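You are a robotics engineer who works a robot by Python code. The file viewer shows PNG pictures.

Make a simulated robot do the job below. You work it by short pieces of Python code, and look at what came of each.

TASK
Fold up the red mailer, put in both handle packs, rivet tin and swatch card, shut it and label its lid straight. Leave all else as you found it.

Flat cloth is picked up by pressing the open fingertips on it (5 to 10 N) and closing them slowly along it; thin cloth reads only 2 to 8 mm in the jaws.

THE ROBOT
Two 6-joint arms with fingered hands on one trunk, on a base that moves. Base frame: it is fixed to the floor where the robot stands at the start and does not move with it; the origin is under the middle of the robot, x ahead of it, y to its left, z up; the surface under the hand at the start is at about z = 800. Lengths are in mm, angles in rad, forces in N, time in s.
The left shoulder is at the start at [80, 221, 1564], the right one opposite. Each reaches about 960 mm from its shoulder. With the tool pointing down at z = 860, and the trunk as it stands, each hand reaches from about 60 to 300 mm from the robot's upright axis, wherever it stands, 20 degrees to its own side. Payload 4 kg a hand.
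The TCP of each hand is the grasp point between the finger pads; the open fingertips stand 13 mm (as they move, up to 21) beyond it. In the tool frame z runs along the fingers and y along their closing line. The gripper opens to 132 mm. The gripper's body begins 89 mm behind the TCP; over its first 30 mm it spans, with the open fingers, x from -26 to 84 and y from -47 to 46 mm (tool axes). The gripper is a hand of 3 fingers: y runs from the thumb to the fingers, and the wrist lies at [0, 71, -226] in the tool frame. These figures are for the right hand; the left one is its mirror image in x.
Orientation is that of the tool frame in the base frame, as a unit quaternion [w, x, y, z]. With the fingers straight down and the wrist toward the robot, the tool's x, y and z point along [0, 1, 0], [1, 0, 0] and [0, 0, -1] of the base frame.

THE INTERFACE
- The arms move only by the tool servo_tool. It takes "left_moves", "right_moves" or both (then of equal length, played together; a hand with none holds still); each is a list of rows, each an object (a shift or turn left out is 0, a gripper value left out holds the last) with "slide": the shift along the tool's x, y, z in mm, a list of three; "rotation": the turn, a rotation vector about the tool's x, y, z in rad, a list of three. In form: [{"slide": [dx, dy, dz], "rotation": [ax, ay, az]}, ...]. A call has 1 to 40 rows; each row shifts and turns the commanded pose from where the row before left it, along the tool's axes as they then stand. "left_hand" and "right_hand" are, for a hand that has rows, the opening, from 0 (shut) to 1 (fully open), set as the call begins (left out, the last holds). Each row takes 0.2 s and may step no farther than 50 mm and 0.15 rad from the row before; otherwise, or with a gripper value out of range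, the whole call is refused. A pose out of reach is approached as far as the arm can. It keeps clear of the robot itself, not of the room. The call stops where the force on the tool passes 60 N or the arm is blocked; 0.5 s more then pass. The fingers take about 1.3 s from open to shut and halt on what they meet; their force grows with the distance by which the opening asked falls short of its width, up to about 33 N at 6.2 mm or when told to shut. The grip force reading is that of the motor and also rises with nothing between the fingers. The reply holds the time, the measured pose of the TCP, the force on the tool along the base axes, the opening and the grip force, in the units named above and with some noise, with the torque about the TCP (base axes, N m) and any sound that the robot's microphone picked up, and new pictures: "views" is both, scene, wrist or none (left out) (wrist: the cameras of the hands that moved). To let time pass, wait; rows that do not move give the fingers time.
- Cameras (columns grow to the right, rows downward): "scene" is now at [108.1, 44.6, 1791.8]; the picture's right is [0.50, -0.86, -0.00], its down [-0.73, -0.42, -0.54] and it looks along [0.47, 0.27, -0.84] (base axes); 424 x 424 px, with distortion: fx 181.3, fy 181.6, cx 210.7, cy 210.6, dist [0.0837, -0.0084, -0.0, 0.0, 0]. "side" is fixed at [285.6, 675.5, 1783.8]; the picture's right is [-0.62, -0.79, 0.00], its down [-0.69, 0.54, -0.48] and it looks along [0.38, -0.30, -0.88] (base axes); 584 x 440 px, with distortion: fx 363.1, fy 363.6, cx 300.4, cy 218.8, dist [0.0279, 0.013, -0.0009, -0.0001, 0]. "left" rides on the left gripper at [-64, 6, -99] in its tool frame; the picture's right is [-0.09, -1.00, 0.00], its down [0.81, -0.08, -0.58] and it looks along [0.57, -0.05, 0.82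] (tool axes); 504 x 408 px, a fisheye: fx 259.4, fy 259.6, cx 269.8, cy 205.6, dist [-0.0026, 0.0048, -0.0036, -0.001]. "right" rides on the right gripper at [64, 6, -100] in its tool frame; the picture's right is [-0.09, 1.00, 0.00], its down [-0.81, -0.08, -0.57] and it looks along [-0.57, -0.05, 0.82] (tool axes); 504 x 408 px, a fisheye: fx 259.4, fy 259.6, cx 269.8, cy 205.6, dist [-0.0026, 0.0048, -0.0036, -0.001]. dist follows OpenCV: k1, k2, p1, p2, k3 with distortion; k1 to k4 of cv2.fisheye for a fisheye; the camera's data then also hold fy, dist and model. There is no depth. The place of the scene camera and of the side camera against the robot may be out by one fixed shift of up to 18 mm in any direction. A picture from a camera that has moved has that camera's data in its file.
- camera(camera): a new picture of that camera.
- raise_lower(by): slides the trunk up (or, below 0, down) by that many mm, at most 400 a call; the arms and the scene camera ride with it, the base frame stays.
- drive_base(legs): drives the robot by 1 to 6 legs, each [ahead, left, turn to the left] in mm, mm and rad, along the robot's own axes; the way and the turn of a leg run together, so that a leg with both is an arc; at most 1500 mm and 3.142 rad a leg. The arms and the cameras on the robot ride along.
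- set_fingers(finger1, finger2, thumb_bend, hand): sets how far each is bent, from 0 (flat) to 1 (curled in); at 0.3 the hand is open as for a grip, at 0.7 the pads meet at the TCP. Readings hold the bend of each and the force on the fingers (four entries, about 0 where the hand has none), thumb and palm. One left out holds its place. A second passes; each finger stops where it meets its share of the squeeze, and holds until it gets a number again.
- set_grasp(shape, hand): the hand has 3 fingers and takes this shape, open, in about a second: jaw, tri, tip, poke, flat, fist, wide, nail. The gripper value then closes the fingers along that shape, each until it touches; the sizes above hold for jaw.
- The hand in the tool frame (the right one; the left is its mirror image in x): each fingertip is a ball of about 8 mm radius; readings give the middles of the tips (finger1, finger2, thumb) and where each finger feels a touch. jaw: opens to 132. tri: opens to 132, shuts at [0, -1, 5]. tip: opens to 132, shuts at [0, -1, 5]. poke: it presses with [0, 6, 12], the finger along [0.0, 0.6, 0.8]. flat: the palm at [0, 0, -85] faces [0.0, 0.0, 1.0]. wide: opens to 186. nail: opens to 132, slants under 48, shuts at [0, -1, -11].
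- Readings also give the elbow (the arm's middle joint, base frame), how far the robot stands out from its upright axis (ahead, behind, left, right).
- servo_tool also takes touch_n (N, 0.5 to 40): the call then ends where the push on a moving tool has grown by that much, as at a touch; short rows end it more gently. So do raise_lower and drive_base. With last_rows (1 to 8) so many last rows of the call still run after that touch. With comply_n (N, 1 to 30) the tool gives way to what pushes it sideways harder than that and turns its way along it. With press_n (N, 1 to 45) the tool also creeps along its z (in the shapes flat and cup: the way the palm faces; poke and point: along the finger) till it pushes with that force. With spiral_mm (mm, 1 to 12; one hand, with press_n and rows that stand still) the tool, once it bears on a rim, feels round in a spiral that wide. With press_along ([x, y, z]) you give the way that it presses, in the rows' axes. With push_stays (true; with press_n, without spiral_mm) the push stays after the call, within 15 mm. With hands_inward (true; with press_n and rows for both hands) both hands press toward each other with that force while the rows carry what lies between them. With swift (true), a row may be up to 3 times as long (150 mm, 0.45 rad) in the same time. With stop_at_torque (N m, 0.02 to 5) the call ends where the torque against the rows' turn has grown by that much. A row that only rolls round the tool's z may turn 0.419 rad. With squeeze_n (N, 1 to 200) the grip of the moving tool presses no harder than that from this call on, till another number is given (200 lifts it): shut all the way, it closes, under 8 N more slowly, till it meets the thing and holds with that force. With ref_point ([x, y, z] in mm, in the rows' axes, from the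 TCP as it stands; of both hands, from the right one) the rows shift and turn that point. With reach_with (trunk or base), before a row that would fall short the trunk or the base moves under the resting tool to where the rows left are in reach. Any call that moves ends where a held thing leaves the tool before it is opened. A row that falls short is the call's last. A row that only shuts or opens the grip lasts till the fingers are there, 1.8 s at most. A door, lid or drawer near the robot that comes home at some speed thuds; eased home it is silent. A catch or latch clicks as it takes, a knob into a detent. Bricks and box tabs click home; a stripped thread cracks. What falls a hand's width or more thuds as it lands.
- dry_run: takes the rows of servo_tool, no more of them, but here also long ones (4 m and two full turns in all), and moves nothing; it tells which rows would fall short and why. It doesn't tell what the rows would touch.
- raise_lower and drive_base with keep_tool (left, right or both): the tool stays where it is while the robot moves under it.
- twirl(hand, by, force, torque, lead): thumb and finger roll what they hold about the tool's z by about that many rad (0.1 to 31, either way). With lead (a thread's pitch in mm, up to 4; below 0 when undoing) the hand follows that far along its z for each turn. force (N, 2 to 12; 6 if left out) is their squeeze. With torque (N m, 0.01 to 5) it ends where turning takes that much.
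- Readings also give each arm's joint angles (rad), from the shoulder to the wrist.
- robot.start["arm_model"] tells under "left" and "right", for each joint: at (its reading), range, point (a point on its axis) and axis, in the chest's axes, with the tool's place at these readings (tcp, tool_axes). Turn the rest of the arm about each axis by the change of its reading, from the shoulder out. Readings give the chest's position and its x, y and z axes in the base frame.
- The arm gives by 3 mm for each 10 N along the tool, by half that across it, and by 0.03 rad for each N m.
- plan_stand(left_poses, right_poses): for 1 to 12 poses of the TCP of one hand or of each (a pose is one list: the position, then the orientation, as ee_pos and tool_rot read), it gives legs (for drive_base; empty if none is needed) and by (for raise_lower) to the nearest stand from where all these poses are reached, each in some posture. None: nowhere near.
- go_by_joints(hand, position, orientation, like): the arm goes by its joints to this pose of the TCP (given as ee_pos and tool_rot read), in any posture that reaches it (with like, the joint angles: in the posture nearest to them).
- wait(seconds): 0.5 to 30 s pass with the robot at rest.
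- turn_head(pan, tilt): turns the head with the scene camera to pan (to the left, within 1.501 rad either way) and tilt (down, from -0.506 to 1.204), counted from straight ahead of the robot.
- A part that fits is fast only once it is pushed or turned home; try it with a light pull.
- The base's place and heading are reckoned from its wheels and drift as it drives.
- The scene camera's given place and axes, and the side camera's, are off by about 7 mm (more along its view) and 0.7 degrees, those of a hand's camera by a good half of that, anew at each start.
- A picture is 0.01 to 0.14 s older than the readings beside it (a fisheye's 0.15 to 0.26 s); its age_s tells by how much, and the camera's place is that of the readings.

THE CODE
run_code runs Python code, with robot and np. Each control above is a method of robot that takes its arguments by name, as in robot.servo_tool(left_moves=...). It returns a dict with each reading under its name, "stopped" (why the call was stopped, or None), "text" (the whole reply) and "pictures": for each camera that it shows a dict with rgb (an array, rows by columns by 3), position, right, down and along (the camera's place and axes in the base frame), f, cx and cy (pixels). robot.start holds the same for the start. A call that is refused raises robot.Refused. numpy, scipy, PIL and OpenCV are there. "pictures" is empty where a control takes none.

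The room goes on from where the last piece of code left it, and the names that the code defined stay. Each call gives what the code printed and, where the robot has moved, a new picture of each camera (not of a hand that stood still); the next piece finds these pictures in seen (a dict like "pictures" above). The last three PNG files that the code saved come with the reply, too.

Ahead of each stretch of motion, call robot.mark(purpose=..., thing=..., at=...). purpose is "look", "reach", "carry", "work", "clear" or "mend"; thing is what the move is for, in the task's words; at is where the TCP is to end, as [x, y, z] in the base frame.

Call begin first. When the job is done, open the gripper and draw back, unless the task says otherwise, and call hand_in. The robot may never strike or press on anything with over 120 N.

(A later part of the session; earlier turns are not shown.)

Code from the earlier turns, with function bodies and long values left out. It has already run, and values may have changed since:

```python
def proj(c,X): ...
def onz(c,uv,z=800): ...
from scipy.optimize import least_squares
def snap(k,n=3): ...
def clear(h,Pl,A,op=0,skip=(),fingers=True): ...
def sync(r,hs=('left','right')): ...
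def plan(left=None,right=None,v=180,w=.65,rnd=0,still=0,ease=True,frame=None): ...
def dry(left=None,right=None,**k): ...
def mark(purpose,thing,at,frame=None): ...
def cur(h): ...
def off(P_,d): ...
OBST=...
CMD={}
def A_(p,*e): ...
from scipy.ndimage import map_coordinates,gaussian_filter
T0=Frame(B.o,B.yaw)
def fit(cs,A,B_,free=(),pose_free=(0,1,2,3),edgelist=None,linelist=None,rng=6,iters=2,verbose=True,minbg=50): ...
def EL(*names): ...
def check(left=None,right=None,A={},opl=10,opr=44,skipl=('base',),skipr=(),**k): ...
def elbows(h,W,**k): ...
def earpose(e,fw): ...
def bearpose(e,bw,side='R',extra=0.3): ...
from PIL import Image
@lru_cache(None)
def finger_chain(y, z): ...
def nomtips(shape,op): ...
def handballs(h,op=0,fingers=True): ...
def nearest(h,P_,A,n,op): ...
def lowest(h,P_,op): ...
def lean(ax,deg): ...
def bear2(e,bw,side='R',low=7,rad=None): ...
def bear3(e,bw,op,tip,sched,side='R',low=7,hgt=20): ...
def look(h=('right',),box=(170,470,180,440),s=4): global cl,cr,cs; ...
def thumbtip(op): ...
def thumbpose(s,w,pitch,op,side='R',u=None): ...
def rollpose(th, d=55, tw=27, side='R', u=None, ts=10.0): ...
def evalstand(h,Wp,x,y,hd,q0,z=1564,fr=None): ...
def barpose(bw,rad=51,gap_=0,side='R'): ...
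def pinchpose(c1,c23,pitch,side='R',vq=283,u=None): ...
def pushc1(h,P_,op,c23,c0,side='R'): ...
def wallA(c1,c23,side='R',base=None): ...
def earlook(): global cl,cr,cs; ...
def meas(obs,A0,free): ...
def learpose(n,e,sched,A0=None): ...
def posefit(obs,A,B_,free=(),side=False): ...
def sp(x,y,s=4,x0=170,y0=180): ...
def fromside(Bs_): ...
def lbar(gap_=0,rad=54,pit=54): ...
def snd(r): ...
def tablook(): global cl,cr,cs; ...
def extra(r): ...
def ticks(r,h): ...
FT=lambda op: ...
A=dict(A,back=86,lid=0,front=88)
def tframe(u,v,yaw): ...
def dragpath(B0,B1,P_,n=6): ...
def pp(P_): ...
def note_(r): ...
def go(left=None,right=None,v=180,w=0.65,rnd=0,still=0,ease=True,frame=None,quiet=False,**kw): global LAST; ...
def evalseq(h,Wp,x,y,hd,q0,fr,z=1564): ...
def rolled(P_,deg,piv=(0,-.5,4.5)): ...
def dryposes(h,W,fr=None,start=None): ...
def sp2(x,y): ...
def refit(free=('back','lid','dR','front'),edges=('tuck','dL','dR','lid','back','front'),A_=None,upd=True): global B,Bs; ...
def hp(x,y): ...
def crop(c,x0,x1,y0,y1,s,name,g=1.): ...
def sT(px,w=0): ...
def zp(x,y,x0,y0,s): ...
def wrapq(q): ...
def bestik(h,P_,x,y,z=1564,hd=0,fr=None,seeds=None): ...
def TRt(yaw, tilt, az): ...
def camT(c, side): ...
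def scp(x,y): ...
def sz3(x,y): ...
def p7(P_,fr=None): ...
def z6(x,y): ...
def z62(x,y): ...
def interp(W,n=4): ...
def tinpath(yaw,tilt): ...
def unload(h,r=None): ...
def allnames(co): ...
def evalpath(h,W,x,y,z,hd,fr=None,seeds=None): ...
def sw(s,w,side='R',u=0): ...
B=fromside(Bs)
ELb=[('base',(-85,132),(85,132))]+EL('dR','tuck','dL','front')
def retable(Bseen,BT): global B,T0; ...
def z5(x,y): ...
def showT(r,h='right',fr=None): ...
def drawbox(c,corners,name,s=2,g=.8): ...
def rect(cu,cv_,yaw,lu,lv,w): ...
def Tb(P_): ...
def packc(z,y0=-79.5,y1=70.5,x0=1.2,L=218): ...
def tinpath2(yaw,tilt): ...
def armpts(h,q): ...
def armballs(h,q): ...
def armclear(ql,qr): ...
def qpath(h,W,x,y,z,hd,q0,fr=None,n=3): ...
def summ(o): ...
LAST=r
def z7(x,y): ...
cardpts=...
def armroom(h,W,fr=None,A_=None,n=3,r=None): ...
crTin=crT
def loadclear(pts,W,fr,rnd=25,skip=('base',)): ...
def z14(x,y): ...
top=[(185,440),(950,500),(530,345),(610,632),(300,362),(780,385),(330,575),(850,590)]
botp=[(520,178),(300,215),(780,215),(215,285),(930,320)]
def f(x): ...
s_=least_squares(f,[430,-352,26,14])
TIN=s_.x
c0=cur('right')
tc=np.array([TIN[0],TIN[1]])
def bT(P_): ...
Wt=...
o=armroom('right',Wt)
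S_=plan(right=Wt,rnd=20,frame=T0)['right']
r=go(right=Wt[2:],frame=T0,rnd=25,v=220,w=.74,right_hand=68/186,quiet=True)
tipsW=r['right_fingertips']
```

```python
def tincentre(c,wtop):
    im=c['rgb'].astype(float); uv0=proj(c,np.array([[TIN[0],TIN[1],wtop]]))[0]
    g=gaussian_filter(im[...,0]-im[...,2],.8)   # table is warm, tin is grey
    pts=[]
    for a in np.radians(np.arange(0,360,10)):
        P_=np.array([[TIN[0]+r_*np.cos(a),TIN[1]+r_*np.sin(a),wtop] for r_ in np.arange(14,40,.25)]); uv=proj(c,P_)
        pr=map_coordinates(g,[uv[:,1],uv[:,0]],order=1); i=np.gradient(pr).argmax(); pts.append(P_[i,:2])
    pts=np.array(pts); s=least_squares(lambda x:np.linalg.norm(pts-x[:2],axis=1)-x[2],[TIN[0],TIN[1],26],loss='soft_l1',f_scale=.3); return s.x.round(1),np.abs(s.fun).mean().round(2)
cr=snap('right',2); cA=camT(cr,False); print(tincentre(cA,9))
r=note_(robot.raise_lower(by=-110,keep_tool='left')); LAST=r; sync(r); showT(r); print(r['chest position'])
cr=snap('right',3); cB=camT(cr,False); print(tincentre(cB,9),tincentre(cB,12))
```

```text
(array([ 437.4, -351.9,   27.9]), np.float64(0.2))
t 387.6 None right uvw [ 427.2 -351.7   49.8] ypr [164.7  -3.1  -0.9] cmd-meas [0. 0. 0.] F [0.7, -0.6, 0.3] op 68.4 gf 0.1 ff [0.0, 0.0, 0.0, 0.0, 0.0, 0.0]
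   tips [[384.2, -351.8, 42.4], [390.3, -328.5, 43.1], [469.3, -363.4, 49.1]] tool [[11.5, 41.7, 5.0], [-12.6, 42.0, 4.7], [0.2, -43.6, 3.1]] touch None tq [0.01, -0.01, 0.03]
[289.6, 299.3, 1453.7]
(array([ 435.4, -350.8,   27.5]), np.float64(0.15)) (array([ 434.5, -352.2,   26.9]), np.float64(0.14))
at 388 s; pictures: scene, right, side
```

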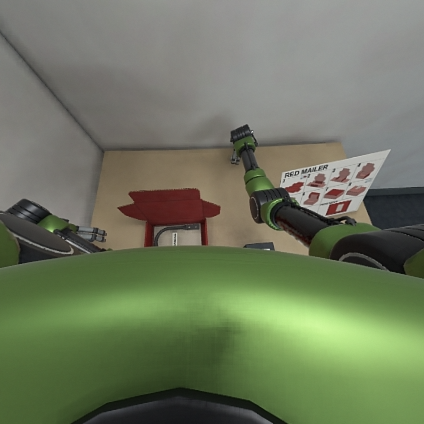

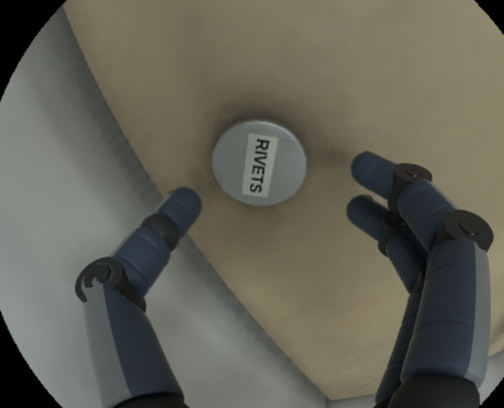

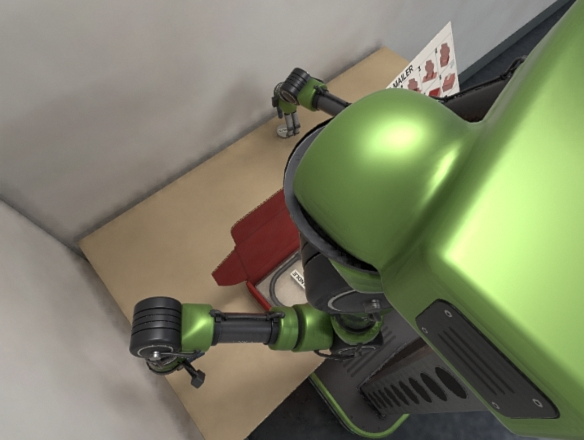

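```python
r=go(right=[A_((434.5,-351.5,21),165,0.6)],frame=T0,v=70,quiet=True); showT(r)
r=go(right=[A_((434.5,-351.5,6),165,0.6)],frame=T0,v=15,ease=False,touch_n=2,quiet=True); showT(r)
c0=T0.inv(CMD['right'])
r=go(right=[off(c0,(0,0,1.8))],frame=T0,still=4,right_hand=0,squeeze_n=10,quiet=True); showT(r)
```

```text
t 388.9 None right uvw [ 434.1 -353.7   19.8] ypr [165.2   0.6   0.1] cmd-meas [0.4 2.2 1.2] F [-0.3, 0.7, 0.1] op 68.4 gf 0.2 ff [0.0, 0.0, 0.1, 0.1, 0.0, 0.1]
   tips [[390.8, -354.1, 15.3], [396.6, -330.7, 15.6], [476.1, -365.0, 16.3]] tool [[11.5, 41.7, 5.0], [-12.6, 42.0, 4.7], [0.2, -43.6, 3.1]] touch None tq [0.01, 0.0, -0.02]
  >> ["stopped in row 5 (right hand): the force on the tool changed by as much as was asked; the commanded pose now lies on the row's line, as far along as the tool got"]
t 390.4 stopped in row 5 (right hand): the force on the tool changed by as much as was asked; the commanded pose now lies on the row's line, as far along as the tool got right uvw [ 435.6 -352.3   12.7] ypr [165.2   0.5   0.1] cmd-meas [0. 0. 0.] F [0.0, 0.9, 0.7] op 68.1 gf 0.1 ff [0.1, 0.0, 0.0, 0.1, 0.8, 0.0]
   tips [[392.3, -352.8, 8.1], [398.2, -329.4, 8.4], [477.5, -363.9, 9.0]] tool [[11.5, 41.7, 5.0], [-12.6, 42.0, 4.7], [0.5, -43.5, 3.4]] touch [None, None, [-1.3, -48.8, 14.1]] tq [0.0, -0.02, 0.03]
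t 392.6 None right uvw [ 434.2 -353.1   14.4] ypr [165.2   0.6   0.1] cmd-meas [1.4 0.7 0.1] F [1.0, 0.1, 0.4] op 47.8 gf 10.2 ff [4.6, 4.7, 0.0, 0.1, 9.3, 0.0]
   tips [[400.8, -356.1, 10.0], [406.3, -333.1, 10.6], [466.2, -361.2, 10.1]] tool [[11.5, 31.5, 4.8], [-12.2, 32.0, 4.2], [-0.3, -33.1, 4.0]] touch [[9.9, 25.9, 6.4], [-9.3, 26.7, 6.3], [0.5, -25.7, 5.0]] tq [0.03, 0.04, 0.0]
at 393 s; pictures: scene, right, side
```

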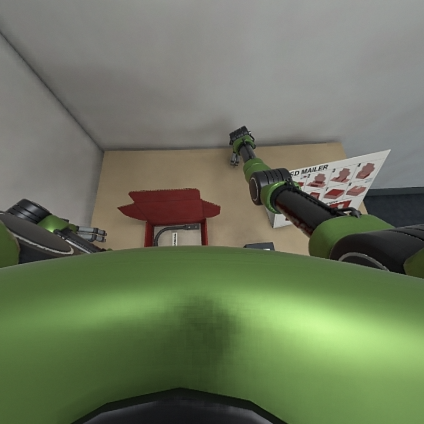

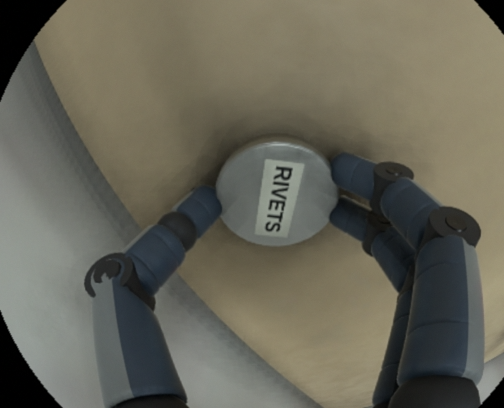

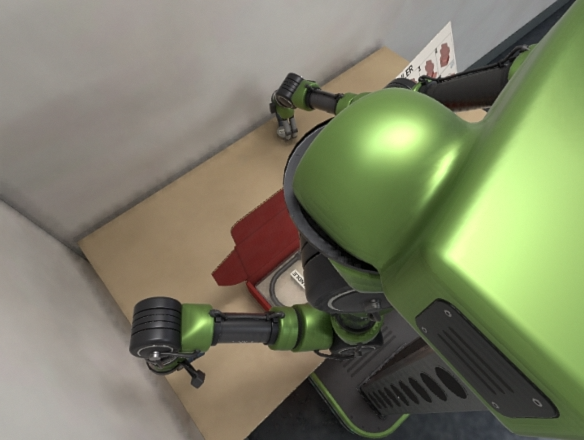

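```python
mark('carry','rivet tin (into the red mailer)',(5,-40,52))
r=note_(robot.raise_lower(by=110,keep_tool='left')); LAST=r; sync(r); showT(r); print(r['chest position'])
cl=snap('left',3)
Al,Bl=fit([cl],A,B,(),pose_free=(0,1,3),rng=6,linelist=[],iters=3,edgelist=ELb)
for yw in (165,150,135,120):
    W=[(np.array([300,-345,128.]),TRt(163,2,0)),(np.array([20,-335,128.]),TRt((165+yw)/2,0,0)),bT(A_((-15,-150,128),yw,4)),bT(A_((5,-45,115),yw,2)),bT(A_((8,-42,52),yw,0))]
    print(yw,end=' '); o=armroom('right',W); print('   ',[clear('right',B.inv(p),A,r['right_fingertips'],skip=('base',))[0] for p in plan(right=W,frame=T0,rnd=25)['right']][-12:])
```

```text
t 395.0 None right uvw [ 433.8 -353.3  123.2] ypr [165.2   0.6   0.1] cmd-meas [0. 0. 0.] F [0.2, -1.3, -1.6] op 47.8 gf 10.2 ff [4.6, 4.5, 0.0, 0.1, 9.2, 0.0]
   tips [[400.3, -356.4, 118.8], [405.9, -333.4, 119.4], [465.8, -361.5, 118.9]] tool [[11.5, 31.5, 4.8], [-12.2, 32.0, 4.2], [-0.3, -33.1, 4.0]] touch [[10.3, 25.3, 6.1], [-9.0, 26.2, 5.5], [-0.1, -26.4, 4.9]] tq [0.01, 0.0, 0.02]
[289.5, 296.9, 1564.6]
fit [(81, 0.33)] d [2.5 2.9 0. ] dyaw -0.76 {}
165 IK ((0.47, 6), 50) box (80, 'dR') card 114 arms 38 wall 395
    [(42, 'cam', 'card'), (44, 'cam', 'card'), (53, 'cam', 'dR'), (45, 'body', 'dR'), (27, 'thp', 'dR'), (20, 'thp', 'dR'), (34, 'f2d', 'inR'), (27, 'thd', 'inR'), (36, 'thp', 'lid'), (30, 'thp', 'lid'), (27, 'thp', 'lid'), (26, 'thp', 'lid')]
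150 IK ((0.37, 5), 50) box (78, 'dR') card 115 arms 38 wall 378
    [(45, 'cam', 'card'), (48, 'cam', 'card'), (52, 'cam', 'dR'), (44, 'cam', 'dR'), (36, 'body', 'dR'), (27, 'thp', 'dR'), (34, 'f1d', 'outR'), (27, 'thd', 'inR'), (36, 'thd', 'inR'), (36, 'thp', 'lid'), (33, 'thp', 'lid'), (31, 'thp', 'lid')]
135 IK ((0.22, 5), 50) box (76, 'dR') card 117 arms 44 wall 363
    [(48, 'cam', 'card'), (54, 'cam', 'card'), (51, 'cam', 'dR'), (41, 'cam', 'dR'), (41, 'body', 'dR'), (37, 'f2d', 'outR'), (33, 'f1d', 'outR'), (27, 'thd', 'outR'), (31, 'thd', 'inR'), (45, 'thd', 'inR'), (37, 'thm', 'inR'), (34, 'thp', 'inR')]
120 IK ((0.09, 5), 49) box (71, 'lid') card 118 arms 53 wall 352
    [(53, 'cam', 'card'), (60, 'cam', 'card'), (52, 'cam', 'dR'), (40, 'cam', 'dR'), (40, 'cam', 'dR'), (37, 'f2d', 'outR'), (33, 'f1d', 'inR'), (27, 'thd', 'outR'), (28, 'thd', 'inR'), (40, 'thd', 'inR'), (30, 'thm', 'inR'), (26, 'thp', 'inR')]
at 395 s; pictures: scene, right, side
```

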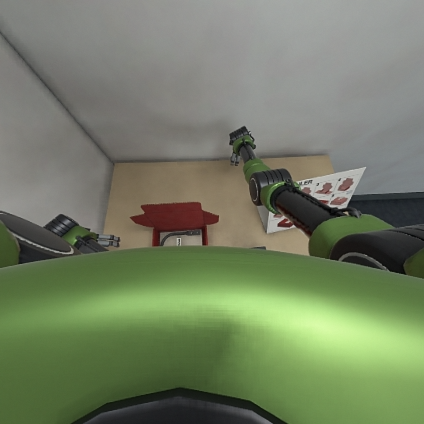

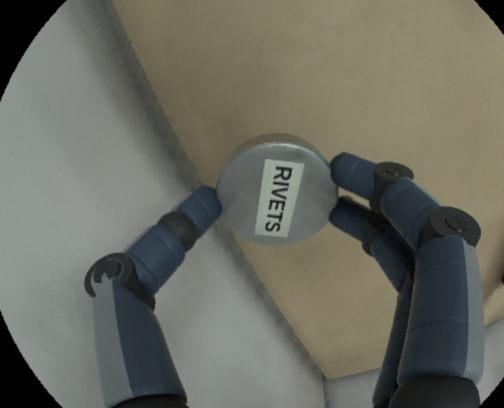

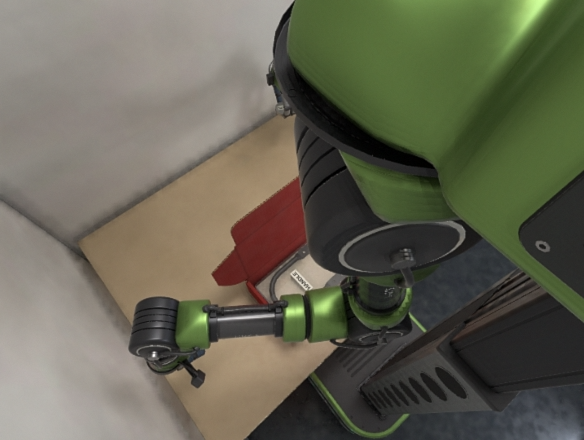

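```python
yw=140
W=[(np.array([300,-345,128.]),TRt(163,2,0)),(np.array([5,-335,128.]),TRt(152,0,0)),bT(A_((-22,-150,128),yw,4)),bT(A_((3,-52,112),yw,2)),bT(A_((6,-50,60),yw,0.6))]
print(min(clear('right',B.inv(p),A,r['right_fingertips'],skip=('base',))[0] for p in plan(right=W,frame=T0,rnd=25,v=100)['right']))
t=dry(right=W,frame=T0,rnd=25); assert 'every row' in t,t
r=go(right=W,frame=T0,rnd=25,v=210,quiet=True); showT(r,fr=B)
r=go(right=[A_((6,-50,43),yw,0.6)],v=18,ease=False,touch_n=2,quiet=True); showT(r,fr=B)
```

```text
(24, 'thd', 'inR')
t 399.9 None right uvw [  5.4 -49.1  60.3] ypr [139.7   0.7   0.2] cmd-meas [ 0.6 -0.9 -0.3] F [0.5, 0.4, -0.1] op 48.0 gf 10.2 ff [4.6, 4.5, 0.0, 0.0, 8.8, 0.0]
   tips [[-26.1, -37.5, 56.0], [-11.2, -19.1, 56.5], [30.8, -70.2, 55.9]] tool [[11.5, 31.5, 4.8], [-12.2, 32.0, 4.2], [-0.3, -33.1, 4.0]] touch [[10.2, 26.0, 6.1], [-8.9, 26.2, 5.5], [0.5, -25.9, 5.0]] tq [0.03, 0.03, -0.02]
  >> ["stopped in row 5 (right hand): the force on the tool changed by as much as was asked; the commanded pose now lies on the row's line, as far along as the tool got"]
t 401.3 stopped in row 5 (right hand): the force on the tool changed by as much as was asked; the commanded pose now lies on the row's line, as far along as the tool got right uvw [  7.4 -46.9  51.4] ypr [139.7   0.7   0.2] cmd-meas [0. 0. 0.] F [1.4, 0.3, 0.3] op 48.0 gf 9.8 ff [4.9, 5.4, 0.1, 0.0, 9.9, 0.1]
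   tips [[-24.2, -36.1, 46.8], [-8.8, -17.3, 47.4], [32.8, -68.1, 47.0]] tool [[12.1, 31.0, 5.1], [-12.1, 31.4, 4.4], [-0.3, -33.1, 4.0]] touch [[10.5, 25.9, 5.9], [-8.7, 26.3, 6.1], [-0.4, -26.5, 4.4]] tq [0.01, -0.01, 0.02]
at 401 s; pictures: scene, right, side
```

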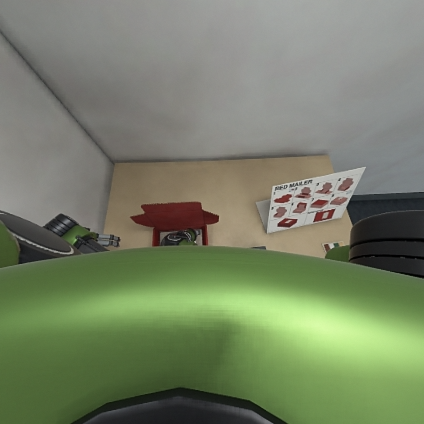

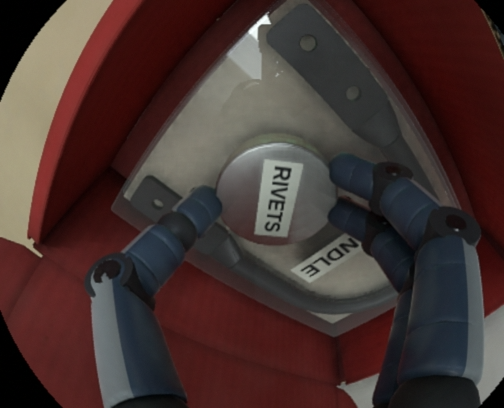

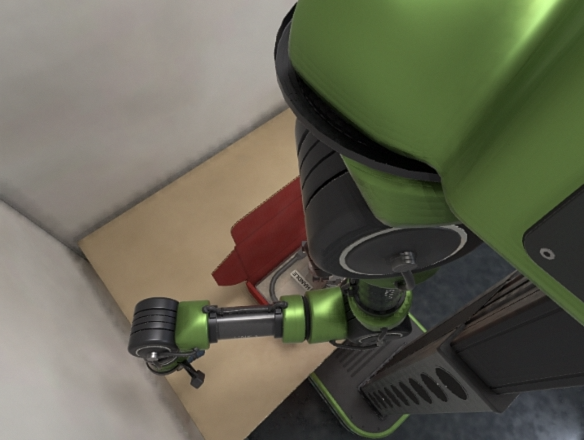

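```python
c0=cur('right')
Ws=[bT(off(c0,(0,0,30))),bT(A_((0,-62,122),138,2)),A_((-35,-260,128),118,4),A_((-22,-440,128),75,8),A_((-35,-640,125),35,8),A_((-60,-825,95),7,4)]
o=armroom('right',Ws); print([(a[1],a[3]) for a in o])
tips68=[[11.5,41.7,5.0],[-12.6,42.0,4.7],[0.2,-43.6,3.1]]
OBST[3]=('card',(150,-900,200),(260,-470,270))
S_=plan(right=Ws,frame=T0,rnd=30,v=200,w=.72)['right']
print([clear('right',B.inv(p),A,tips68,skip=('base',))[0] for p in S_])
def handcard(h,P_,op):
    L=handballs(h,op); X=np.array([P_[0]+P_[1]@p for _,p,_ in L]); rr=np.array([q for _,_,q in L]); return round(float((np.linalg.norm(X[:,None]-cardpts[None],axis=2).min(1)-rr).min()))
print([handcard('right',T0.inv(p),tips68) for p in S_])
print(dry(right=Ws+[A_((-58,-833,14),5,0)],frame=T0,rnd=30,v=200,w=.72))
```

```text
IK ((0.19, 5), -14) box (81, 'lid') card 155 arms 43 wall 374
[(0.35, 121), (0.31, 118), (0.28, 115), (0.24, 113), (0.21, 97), (0.19, 79), (0.21, 106), (0.24, 108), (0.3, 77), (0.35, 26), (0.39, -14), (0.38, 30), (0.34, 77), (0.34, 113), (0.34, 144), (0.36, 171)]
[(32, 'thm', 'inR'), (33, 'thd', 'inR'), (28, 'thd', 'inR'), (35, 'f1d', 'inR'), (33, 'f2d', 'strR'), (46, 'f2d', 'outR'), (50, 'thd', 'disp'), (46, 'thd', 'disp'), (43, 'thd', 'disp'), (41, 'thd', 'disp'), (39, 'thd', 'disp'), (47, 'thd', 'disp'), (54, 'f1d', 'disp'), (61, 'f1d', 'disp'), (87, 'f1d', 'disp'), (120, 'wrist', 'card'), (118, 'wrist', 'card'), (114, 'wrist', 'card'), (112, 'wrist', 'card'), (109, 'wrist', 'card'), (108, 'wrist', 'card'), (107, 'wrist', 'card')]
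[363, 353, 320, 282, 246, 212, 182, 158, 137, 121, 111, 108, 85, 79, 84, 90, 96, 103, 110, 117, 124, 127]
every row is in reach
right fingertips at the last pose, as now bent (base frame): [[565.0, -337.0, 812.0], [569.0, -361.0, 812.0], [504.0, -358.0, 813.0]]
at 401 s; pictures: scene, side
```

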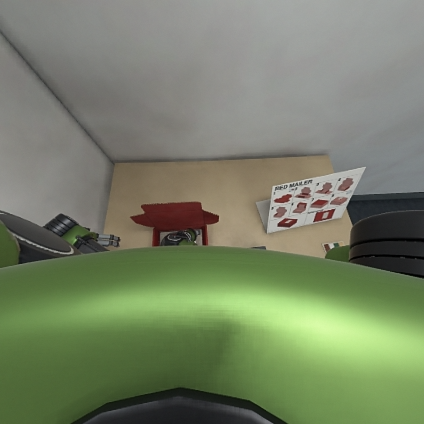

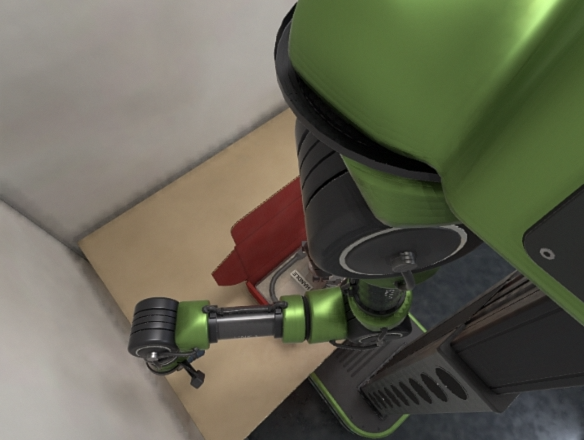

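```python
mark('clear','rivet tin',Ws[1][0],T0)
r=go(right=[off(c0,(0,0,1))],v=15,ease=False,still=1,right_hand=64/186,quiet=True)
Ws[3]=A_((-10,-440,128),75,6); Ws[4]=A_((-22,-640,125),35,6)
t=dry(right=Ws,frame=T0,rnd=30,v=200,w=.72); assert 'every row' in t,t
mark('reach','swatch card',(-58,-833,6),T0)
r=go(right=Ws,frame=T0,rnd=30,v=200,w=.72,quiet=True); showT(r)
look(box=(180,470,110,400))
```

```text
t 408.4 None right uvw [ -58.  -826.2   96. ] ypr [ 6.9  4.2 -0. ] cmd-meas [-2.   1.2 -1. ] F [0.5, 0.7, 0.4] op 63.6 gf 0.0 ff [0.1, 0.1, 0.0, 0.1, 0.1, 0.1]
   tips [[-20.2, -809.0, 94.4], [-16.5, -833.1, 94.3], [-98.5, -831.2, 89.4]] tool [[12.5, 39.4, 4.6], [-11.8, 40.2, 4.7], [-0.1, -41.1, 3.6]] touch None tq [-0.05, 0.0, -0.01]
at 408 s; pictures: scene, right, side, s.png, h.png
```

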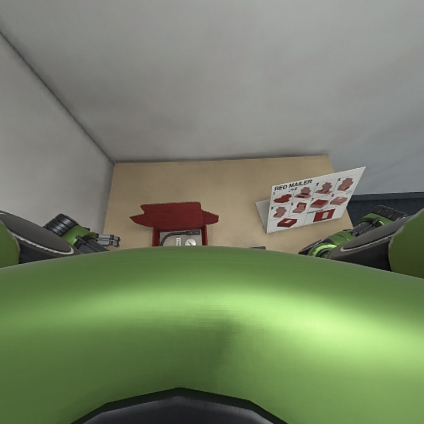

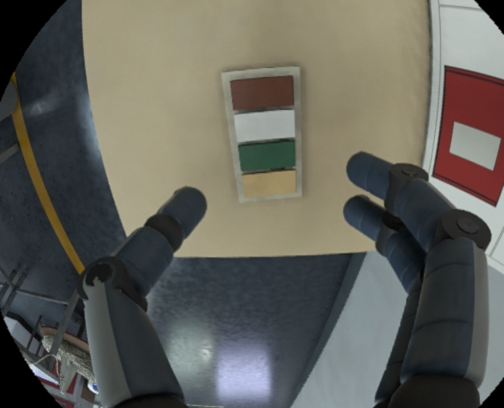

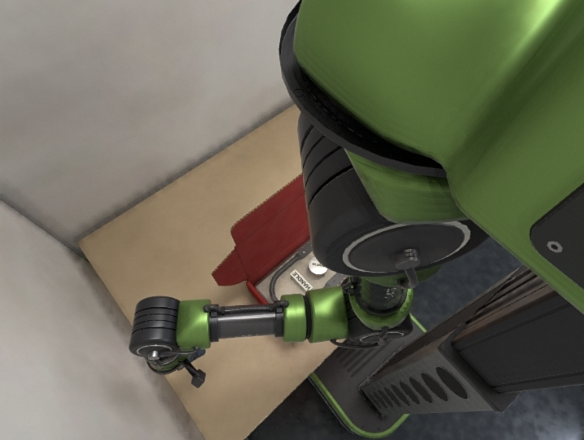

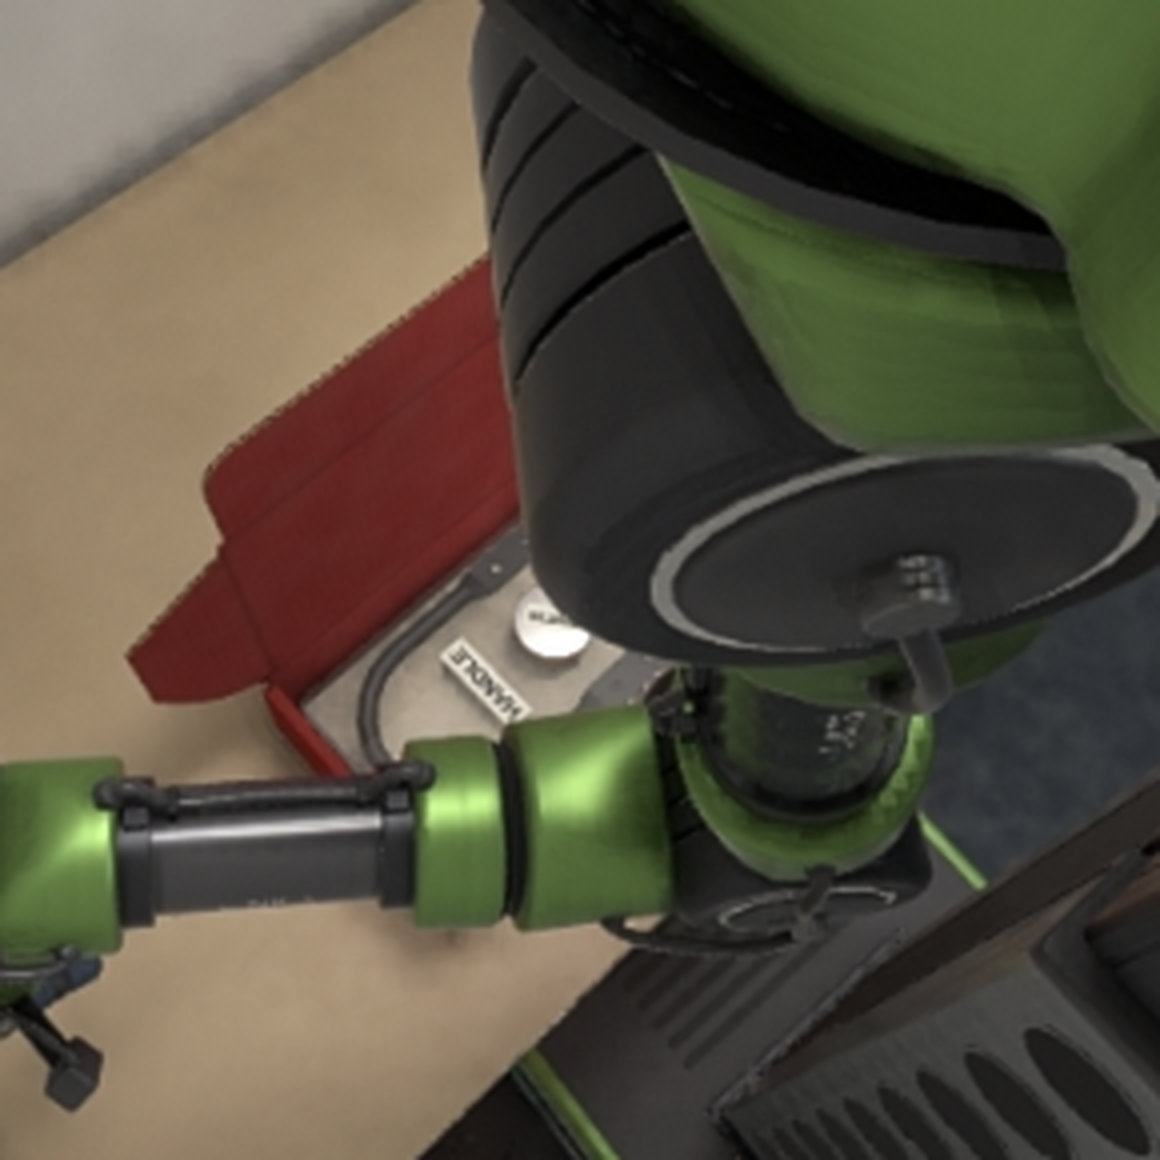

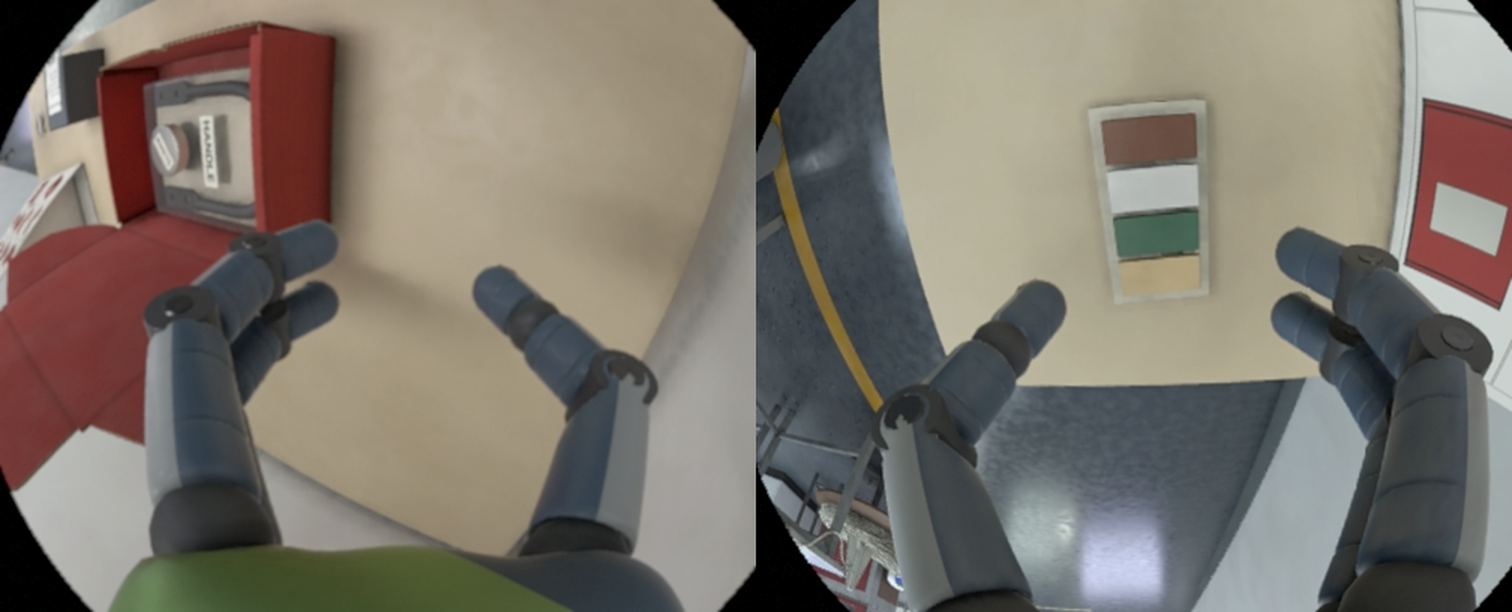

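```python
import inspect
cr=snap('right',3); cl=snap('left',3)
crop(cr,180,350,30,240,5,'a.png',0.8)
Image.fromarray(np.hstack([(255*(c['rgb']/255.)**.75).astype(np.uint8) for c in (cl,cr)])).resize((1512,612),Image.LANCZOS).save('h.png')
c=camT(cr,False)
for p in [(222,72),(300,66),(302,196),(239,202)]: print(onz(c,p,2).round(1))
showT(LAST,'right')
print(T0.o,T0.yaw,B.o,B.yaw)
```

```text
[ -86.2 -779.4    2. ]
[ -32.9 -774.5    2. ]
[ -23.1 -881.3    2. ]
[ -76.9 -886.4    2. ]
t 408.4 None right uvw [ -58.  -826.2   96. ] ypr [ 6.9  4.2 -0. ] cmd-meas [-2.   1.2 -1. ] F [0.5, 0.7, 0.4] op 63.6 gf 0.0 ff [0.1, 0.1, 0.0, 0.1, 0.1, 0.1]
   tips [[-20.2, -809.0, 94.4], [-16.5, -833.1, 94.3], [-98.5, -831.2, 89.4]] tool [[12.5, 39.4, 4.6], [-11.8, 40.2, 4.7], [-0.1, -41.1, 3.6]] touch None tq [-0.05, 0.0, -0.01]
[553.7 483.2 802.3] 2.688294250718006 [532.1 438.9 802.3] 3.9233016936385043
at 408 s; pictures: a.png, h.png
```

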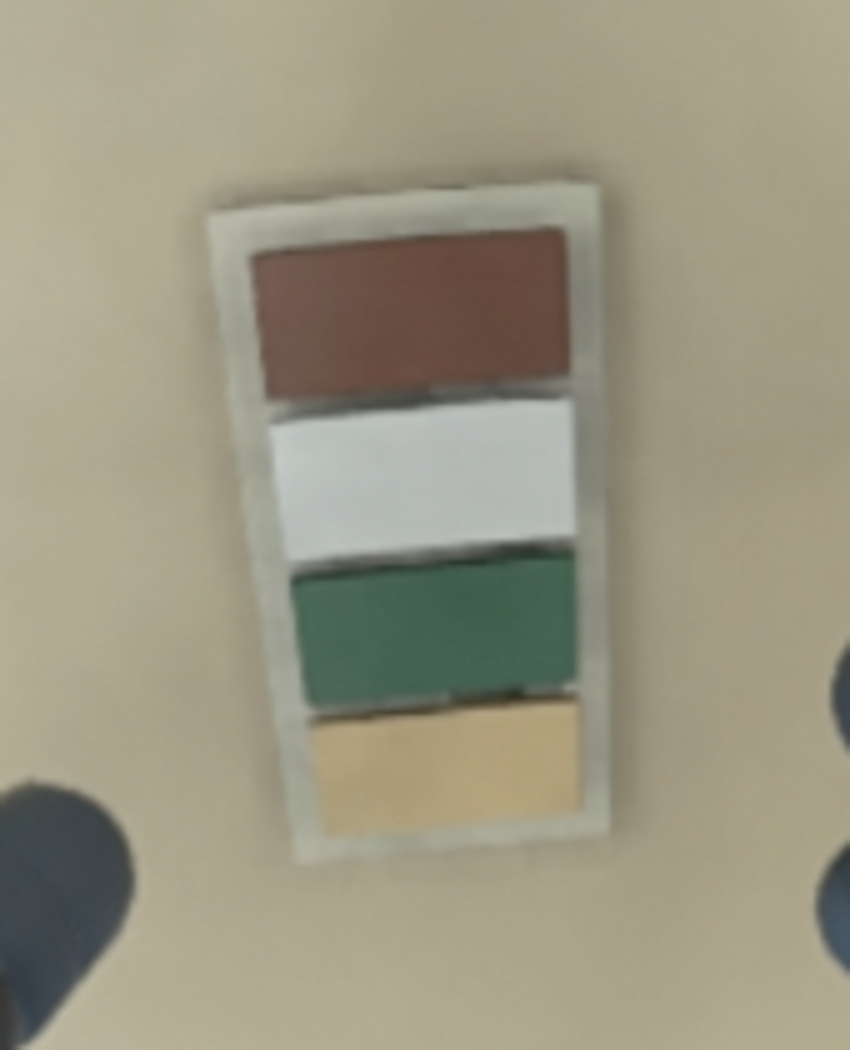

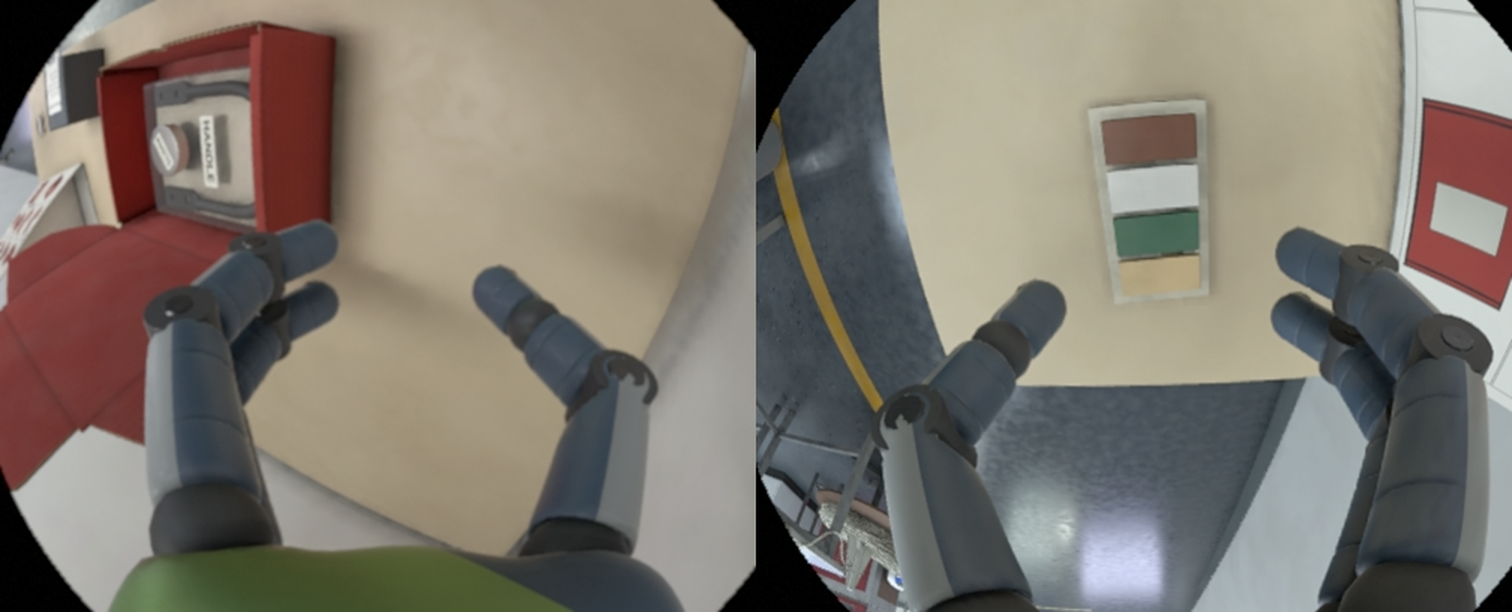

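```python
sc=snap('scene',3)
Image.fromarray(sc['rgb']).resize((1272,1272),Image.BICUBIC).save('s.png')
crop(cr,210,312,56,110,12,'a.png',0.9)
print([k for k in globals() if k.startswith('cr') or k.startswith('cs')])
print(sc['position'],sc['along'])
for op in (70,64,56,50,48,40,20,0):
    try: print(op,np.round(nomtips('nail',op),1).tolist())
    except Exception as e: print(e)
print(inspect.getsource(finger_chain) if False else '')
```

```text
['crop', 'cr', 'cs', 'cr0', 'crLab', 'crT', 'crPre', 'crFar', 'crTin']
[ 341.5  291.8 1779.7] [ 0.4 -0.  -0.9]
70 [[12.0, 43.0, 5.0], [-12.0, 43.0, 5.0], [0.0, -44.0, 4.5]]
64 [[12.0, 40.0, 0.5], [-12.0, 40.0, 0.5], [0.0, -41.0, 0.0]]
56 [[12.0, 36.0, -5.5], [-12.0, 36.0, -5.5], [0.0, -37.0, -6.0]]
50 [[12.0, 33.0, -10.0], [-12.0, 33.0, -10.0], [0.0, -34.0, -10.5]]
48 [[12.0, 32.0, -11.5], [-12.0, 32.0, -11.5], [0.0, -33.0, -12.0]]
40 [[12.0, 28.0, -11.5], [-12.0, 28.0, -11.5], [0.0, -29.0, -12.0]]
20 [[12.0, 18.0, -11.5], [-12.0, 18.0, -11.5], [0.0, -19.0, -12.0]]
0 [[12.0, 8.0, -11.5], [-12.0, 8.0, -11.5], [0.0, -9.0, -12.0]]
at 408 s; pictures: s.png, a.png
```

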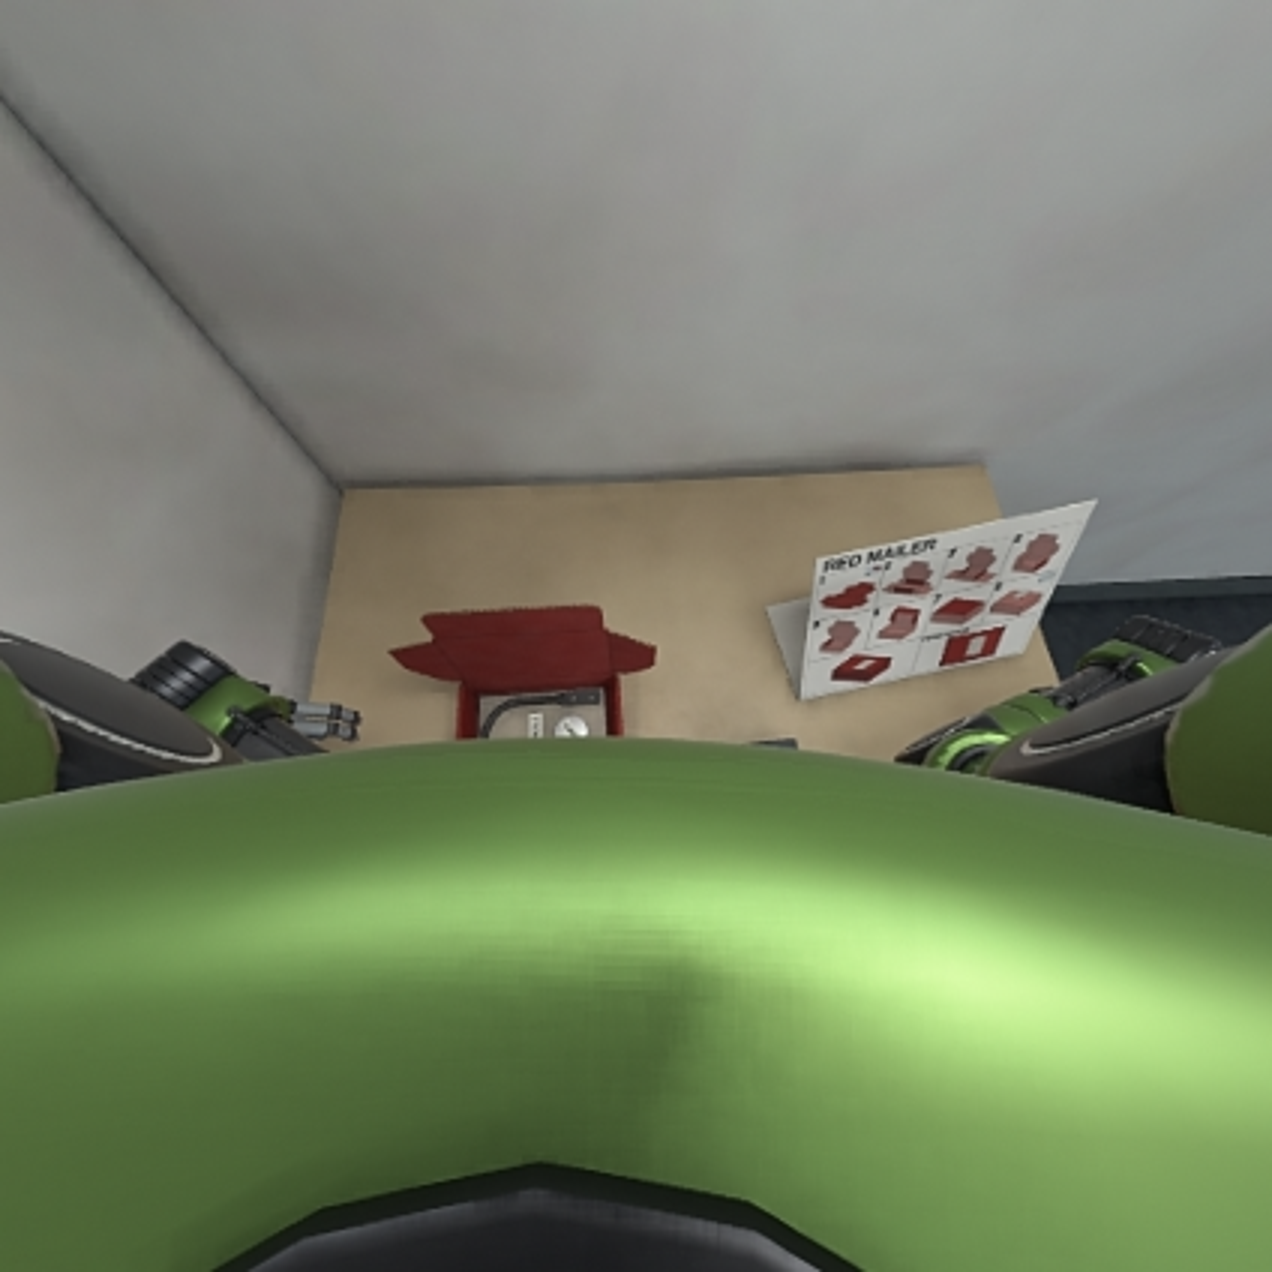

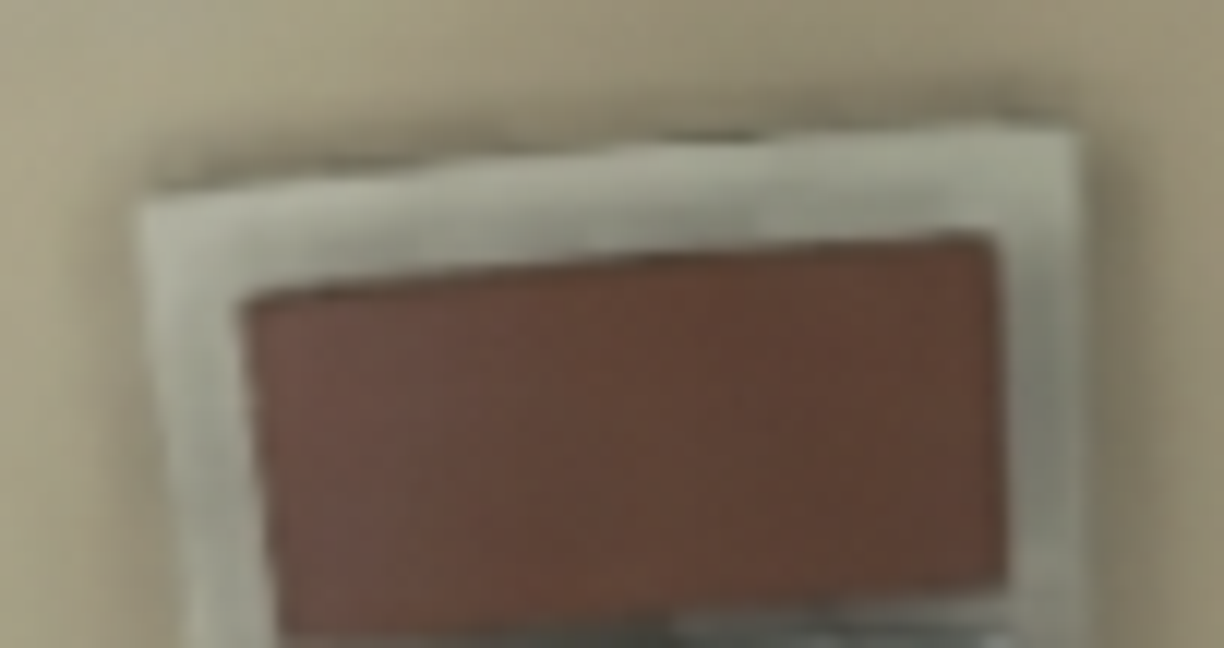

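```python
SWc=np.array([[-86.2,-779.4,2],[-32.9,-774.5,2],[-23.1,-881.3,2],[-76.9,-886.4,2]])
ims=[]
for nm in ['crLab','crT','crPre','crFar','crTin']:
    c=globals()[nm]; 
    print(nm,np.round(c['position'],0), proj(c,SWc).round(0).tolist())
```

```text
crLab [-266. -322.  215.] [[346.0, 305.0], [368.0, 293.0], [364.0, 316.0], [344.0, 327.0]]
crT [ 184. -320.  126.] [[-10000.0, -10000.0], [-10000.0, -10000.0], [-10000.0, -10000.0], [-10000.0, -10000.0]]
crPre [-142. -416.  213.] [[-25.0, 153.0], [-6.0, 183.0], [-30.0, 198.0], [-46.0, 173.0]]
crFar [   7. -375.  215.] [[-64.0, 72.0], [-56.0, 102.0], [-72.0, 130.0], [-10000.0, -10000.0]]
crTin [ 191. -318.  111.] [[-10000.0, -10000.0], [-10000.0, -10000.0], [-10000.0, -10000.0], [-10000.0, -10000.0]]
at 408 s; pictures: none, as the robot has not moved
```

```python
swc=np.array([-54.8,-830.4]); 
Pg=A_((swc[0]+0.8,swc[1],14),5.2,-0.6)
W=[T0.inv(cur('right')) if False else A_((-58,-826,96),7,4),A_((swc[0]+0.8,swc[1],45),5.2,0),Pg]
o=armroom('right',W)
print([np.round(x[0],2).tolist() for x in o][-1], LAST['right_joint angles'])
print(dry(right=W[1:],frame=T0))
print([j['range'] for j in robot.start['arm_model']['right']['joints']] if 'joints' in robot.start['arm_model']['right'] else robot.start['arm_model']['right'].keys())
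print(cur('right'))
```

```text
IK ((0.35, 5), 170) box (335, 'dR') card 121 arms 332 wall 749
[1.03, 0.48, 0.0, 0.56, -0.66, -1.4, -0.93] [1.073, 0.258, 0.0, 1.178, -0.59, -1.646, -1.227]
every row is in reach
right fingertips at the last pose, as now bent (base frame): [[578.0, -333.0, 812.0], [582.0, -357.0, 812.0], [500.0, -356.0, 813.0]]
dict_keys(['at', 'range', 'point', 'axis', 'slides', 'tcp', 'tool_axes'])
(array([ -53.1, -780.8,   95. ]), array([[-0.1,  1. ,  0.1],
       [ 1. ,  0.1,  0. ],
       [-0. ,  0.1, -1. ]]))
at 408 s; pictures: scene, side
```

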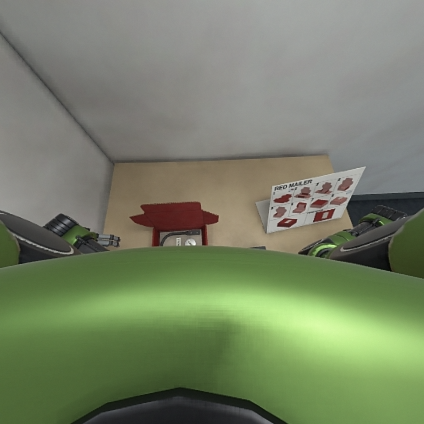

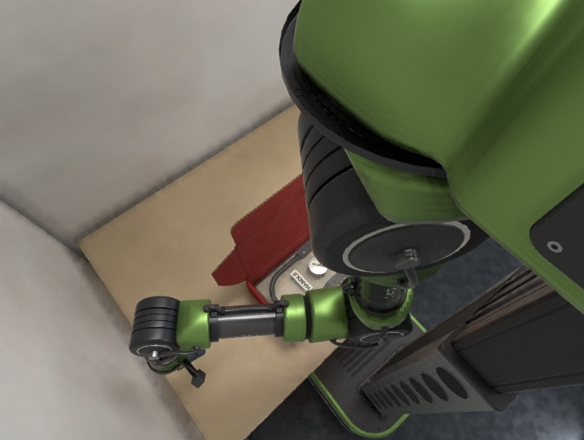

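```python
mark('reach','swatch card',(swc[0]+0.8,swc[1],13),T0)
r=go(right=[A_((swc[0]-0.5,swc[1]+0.5,45),5.2,0),A_((swc[0]-0.5,swc[1]+0.5,17),5.2,-0.6)],frame=T0,v=140,rnd=15,quiet=True)
showT(r,'right')
cr2=snap('right',3); c=camT(cr2,False)
crop(cr2,150,400,30,300,4,'a.png',0.8)
print(proj(c,SWc).round(0))
```

```text
t 409.8 None right uvw [ -52.5 -830.1   17.3] ypr [ 5.3 -0.2  0. ] cmd-meas [-2.8  0.2 -0.3] F [0.0, 0.8, 0.8] op 63.6 gf 0.1 ff [0.1, 0.1, 0.1, 0.0, 0.0, 0.0]
   tips [[-14.4, -814.0, 12.6], [-11.4, -838.1, 12.5], [-93.4, -833.9, 13.9]] tool [[12.5, 39.4, 4.6], [-11.8, 40.2, 4.7], [-0.1, -41.1, 3.6]] touch None tq [-0.01, -0.03, 0.01]
[[190.  79.]
 [322.  65.]
 [320. 258.]
 [232. 264.]]
at 410 s; pictures: scene, right, side, a.png
```

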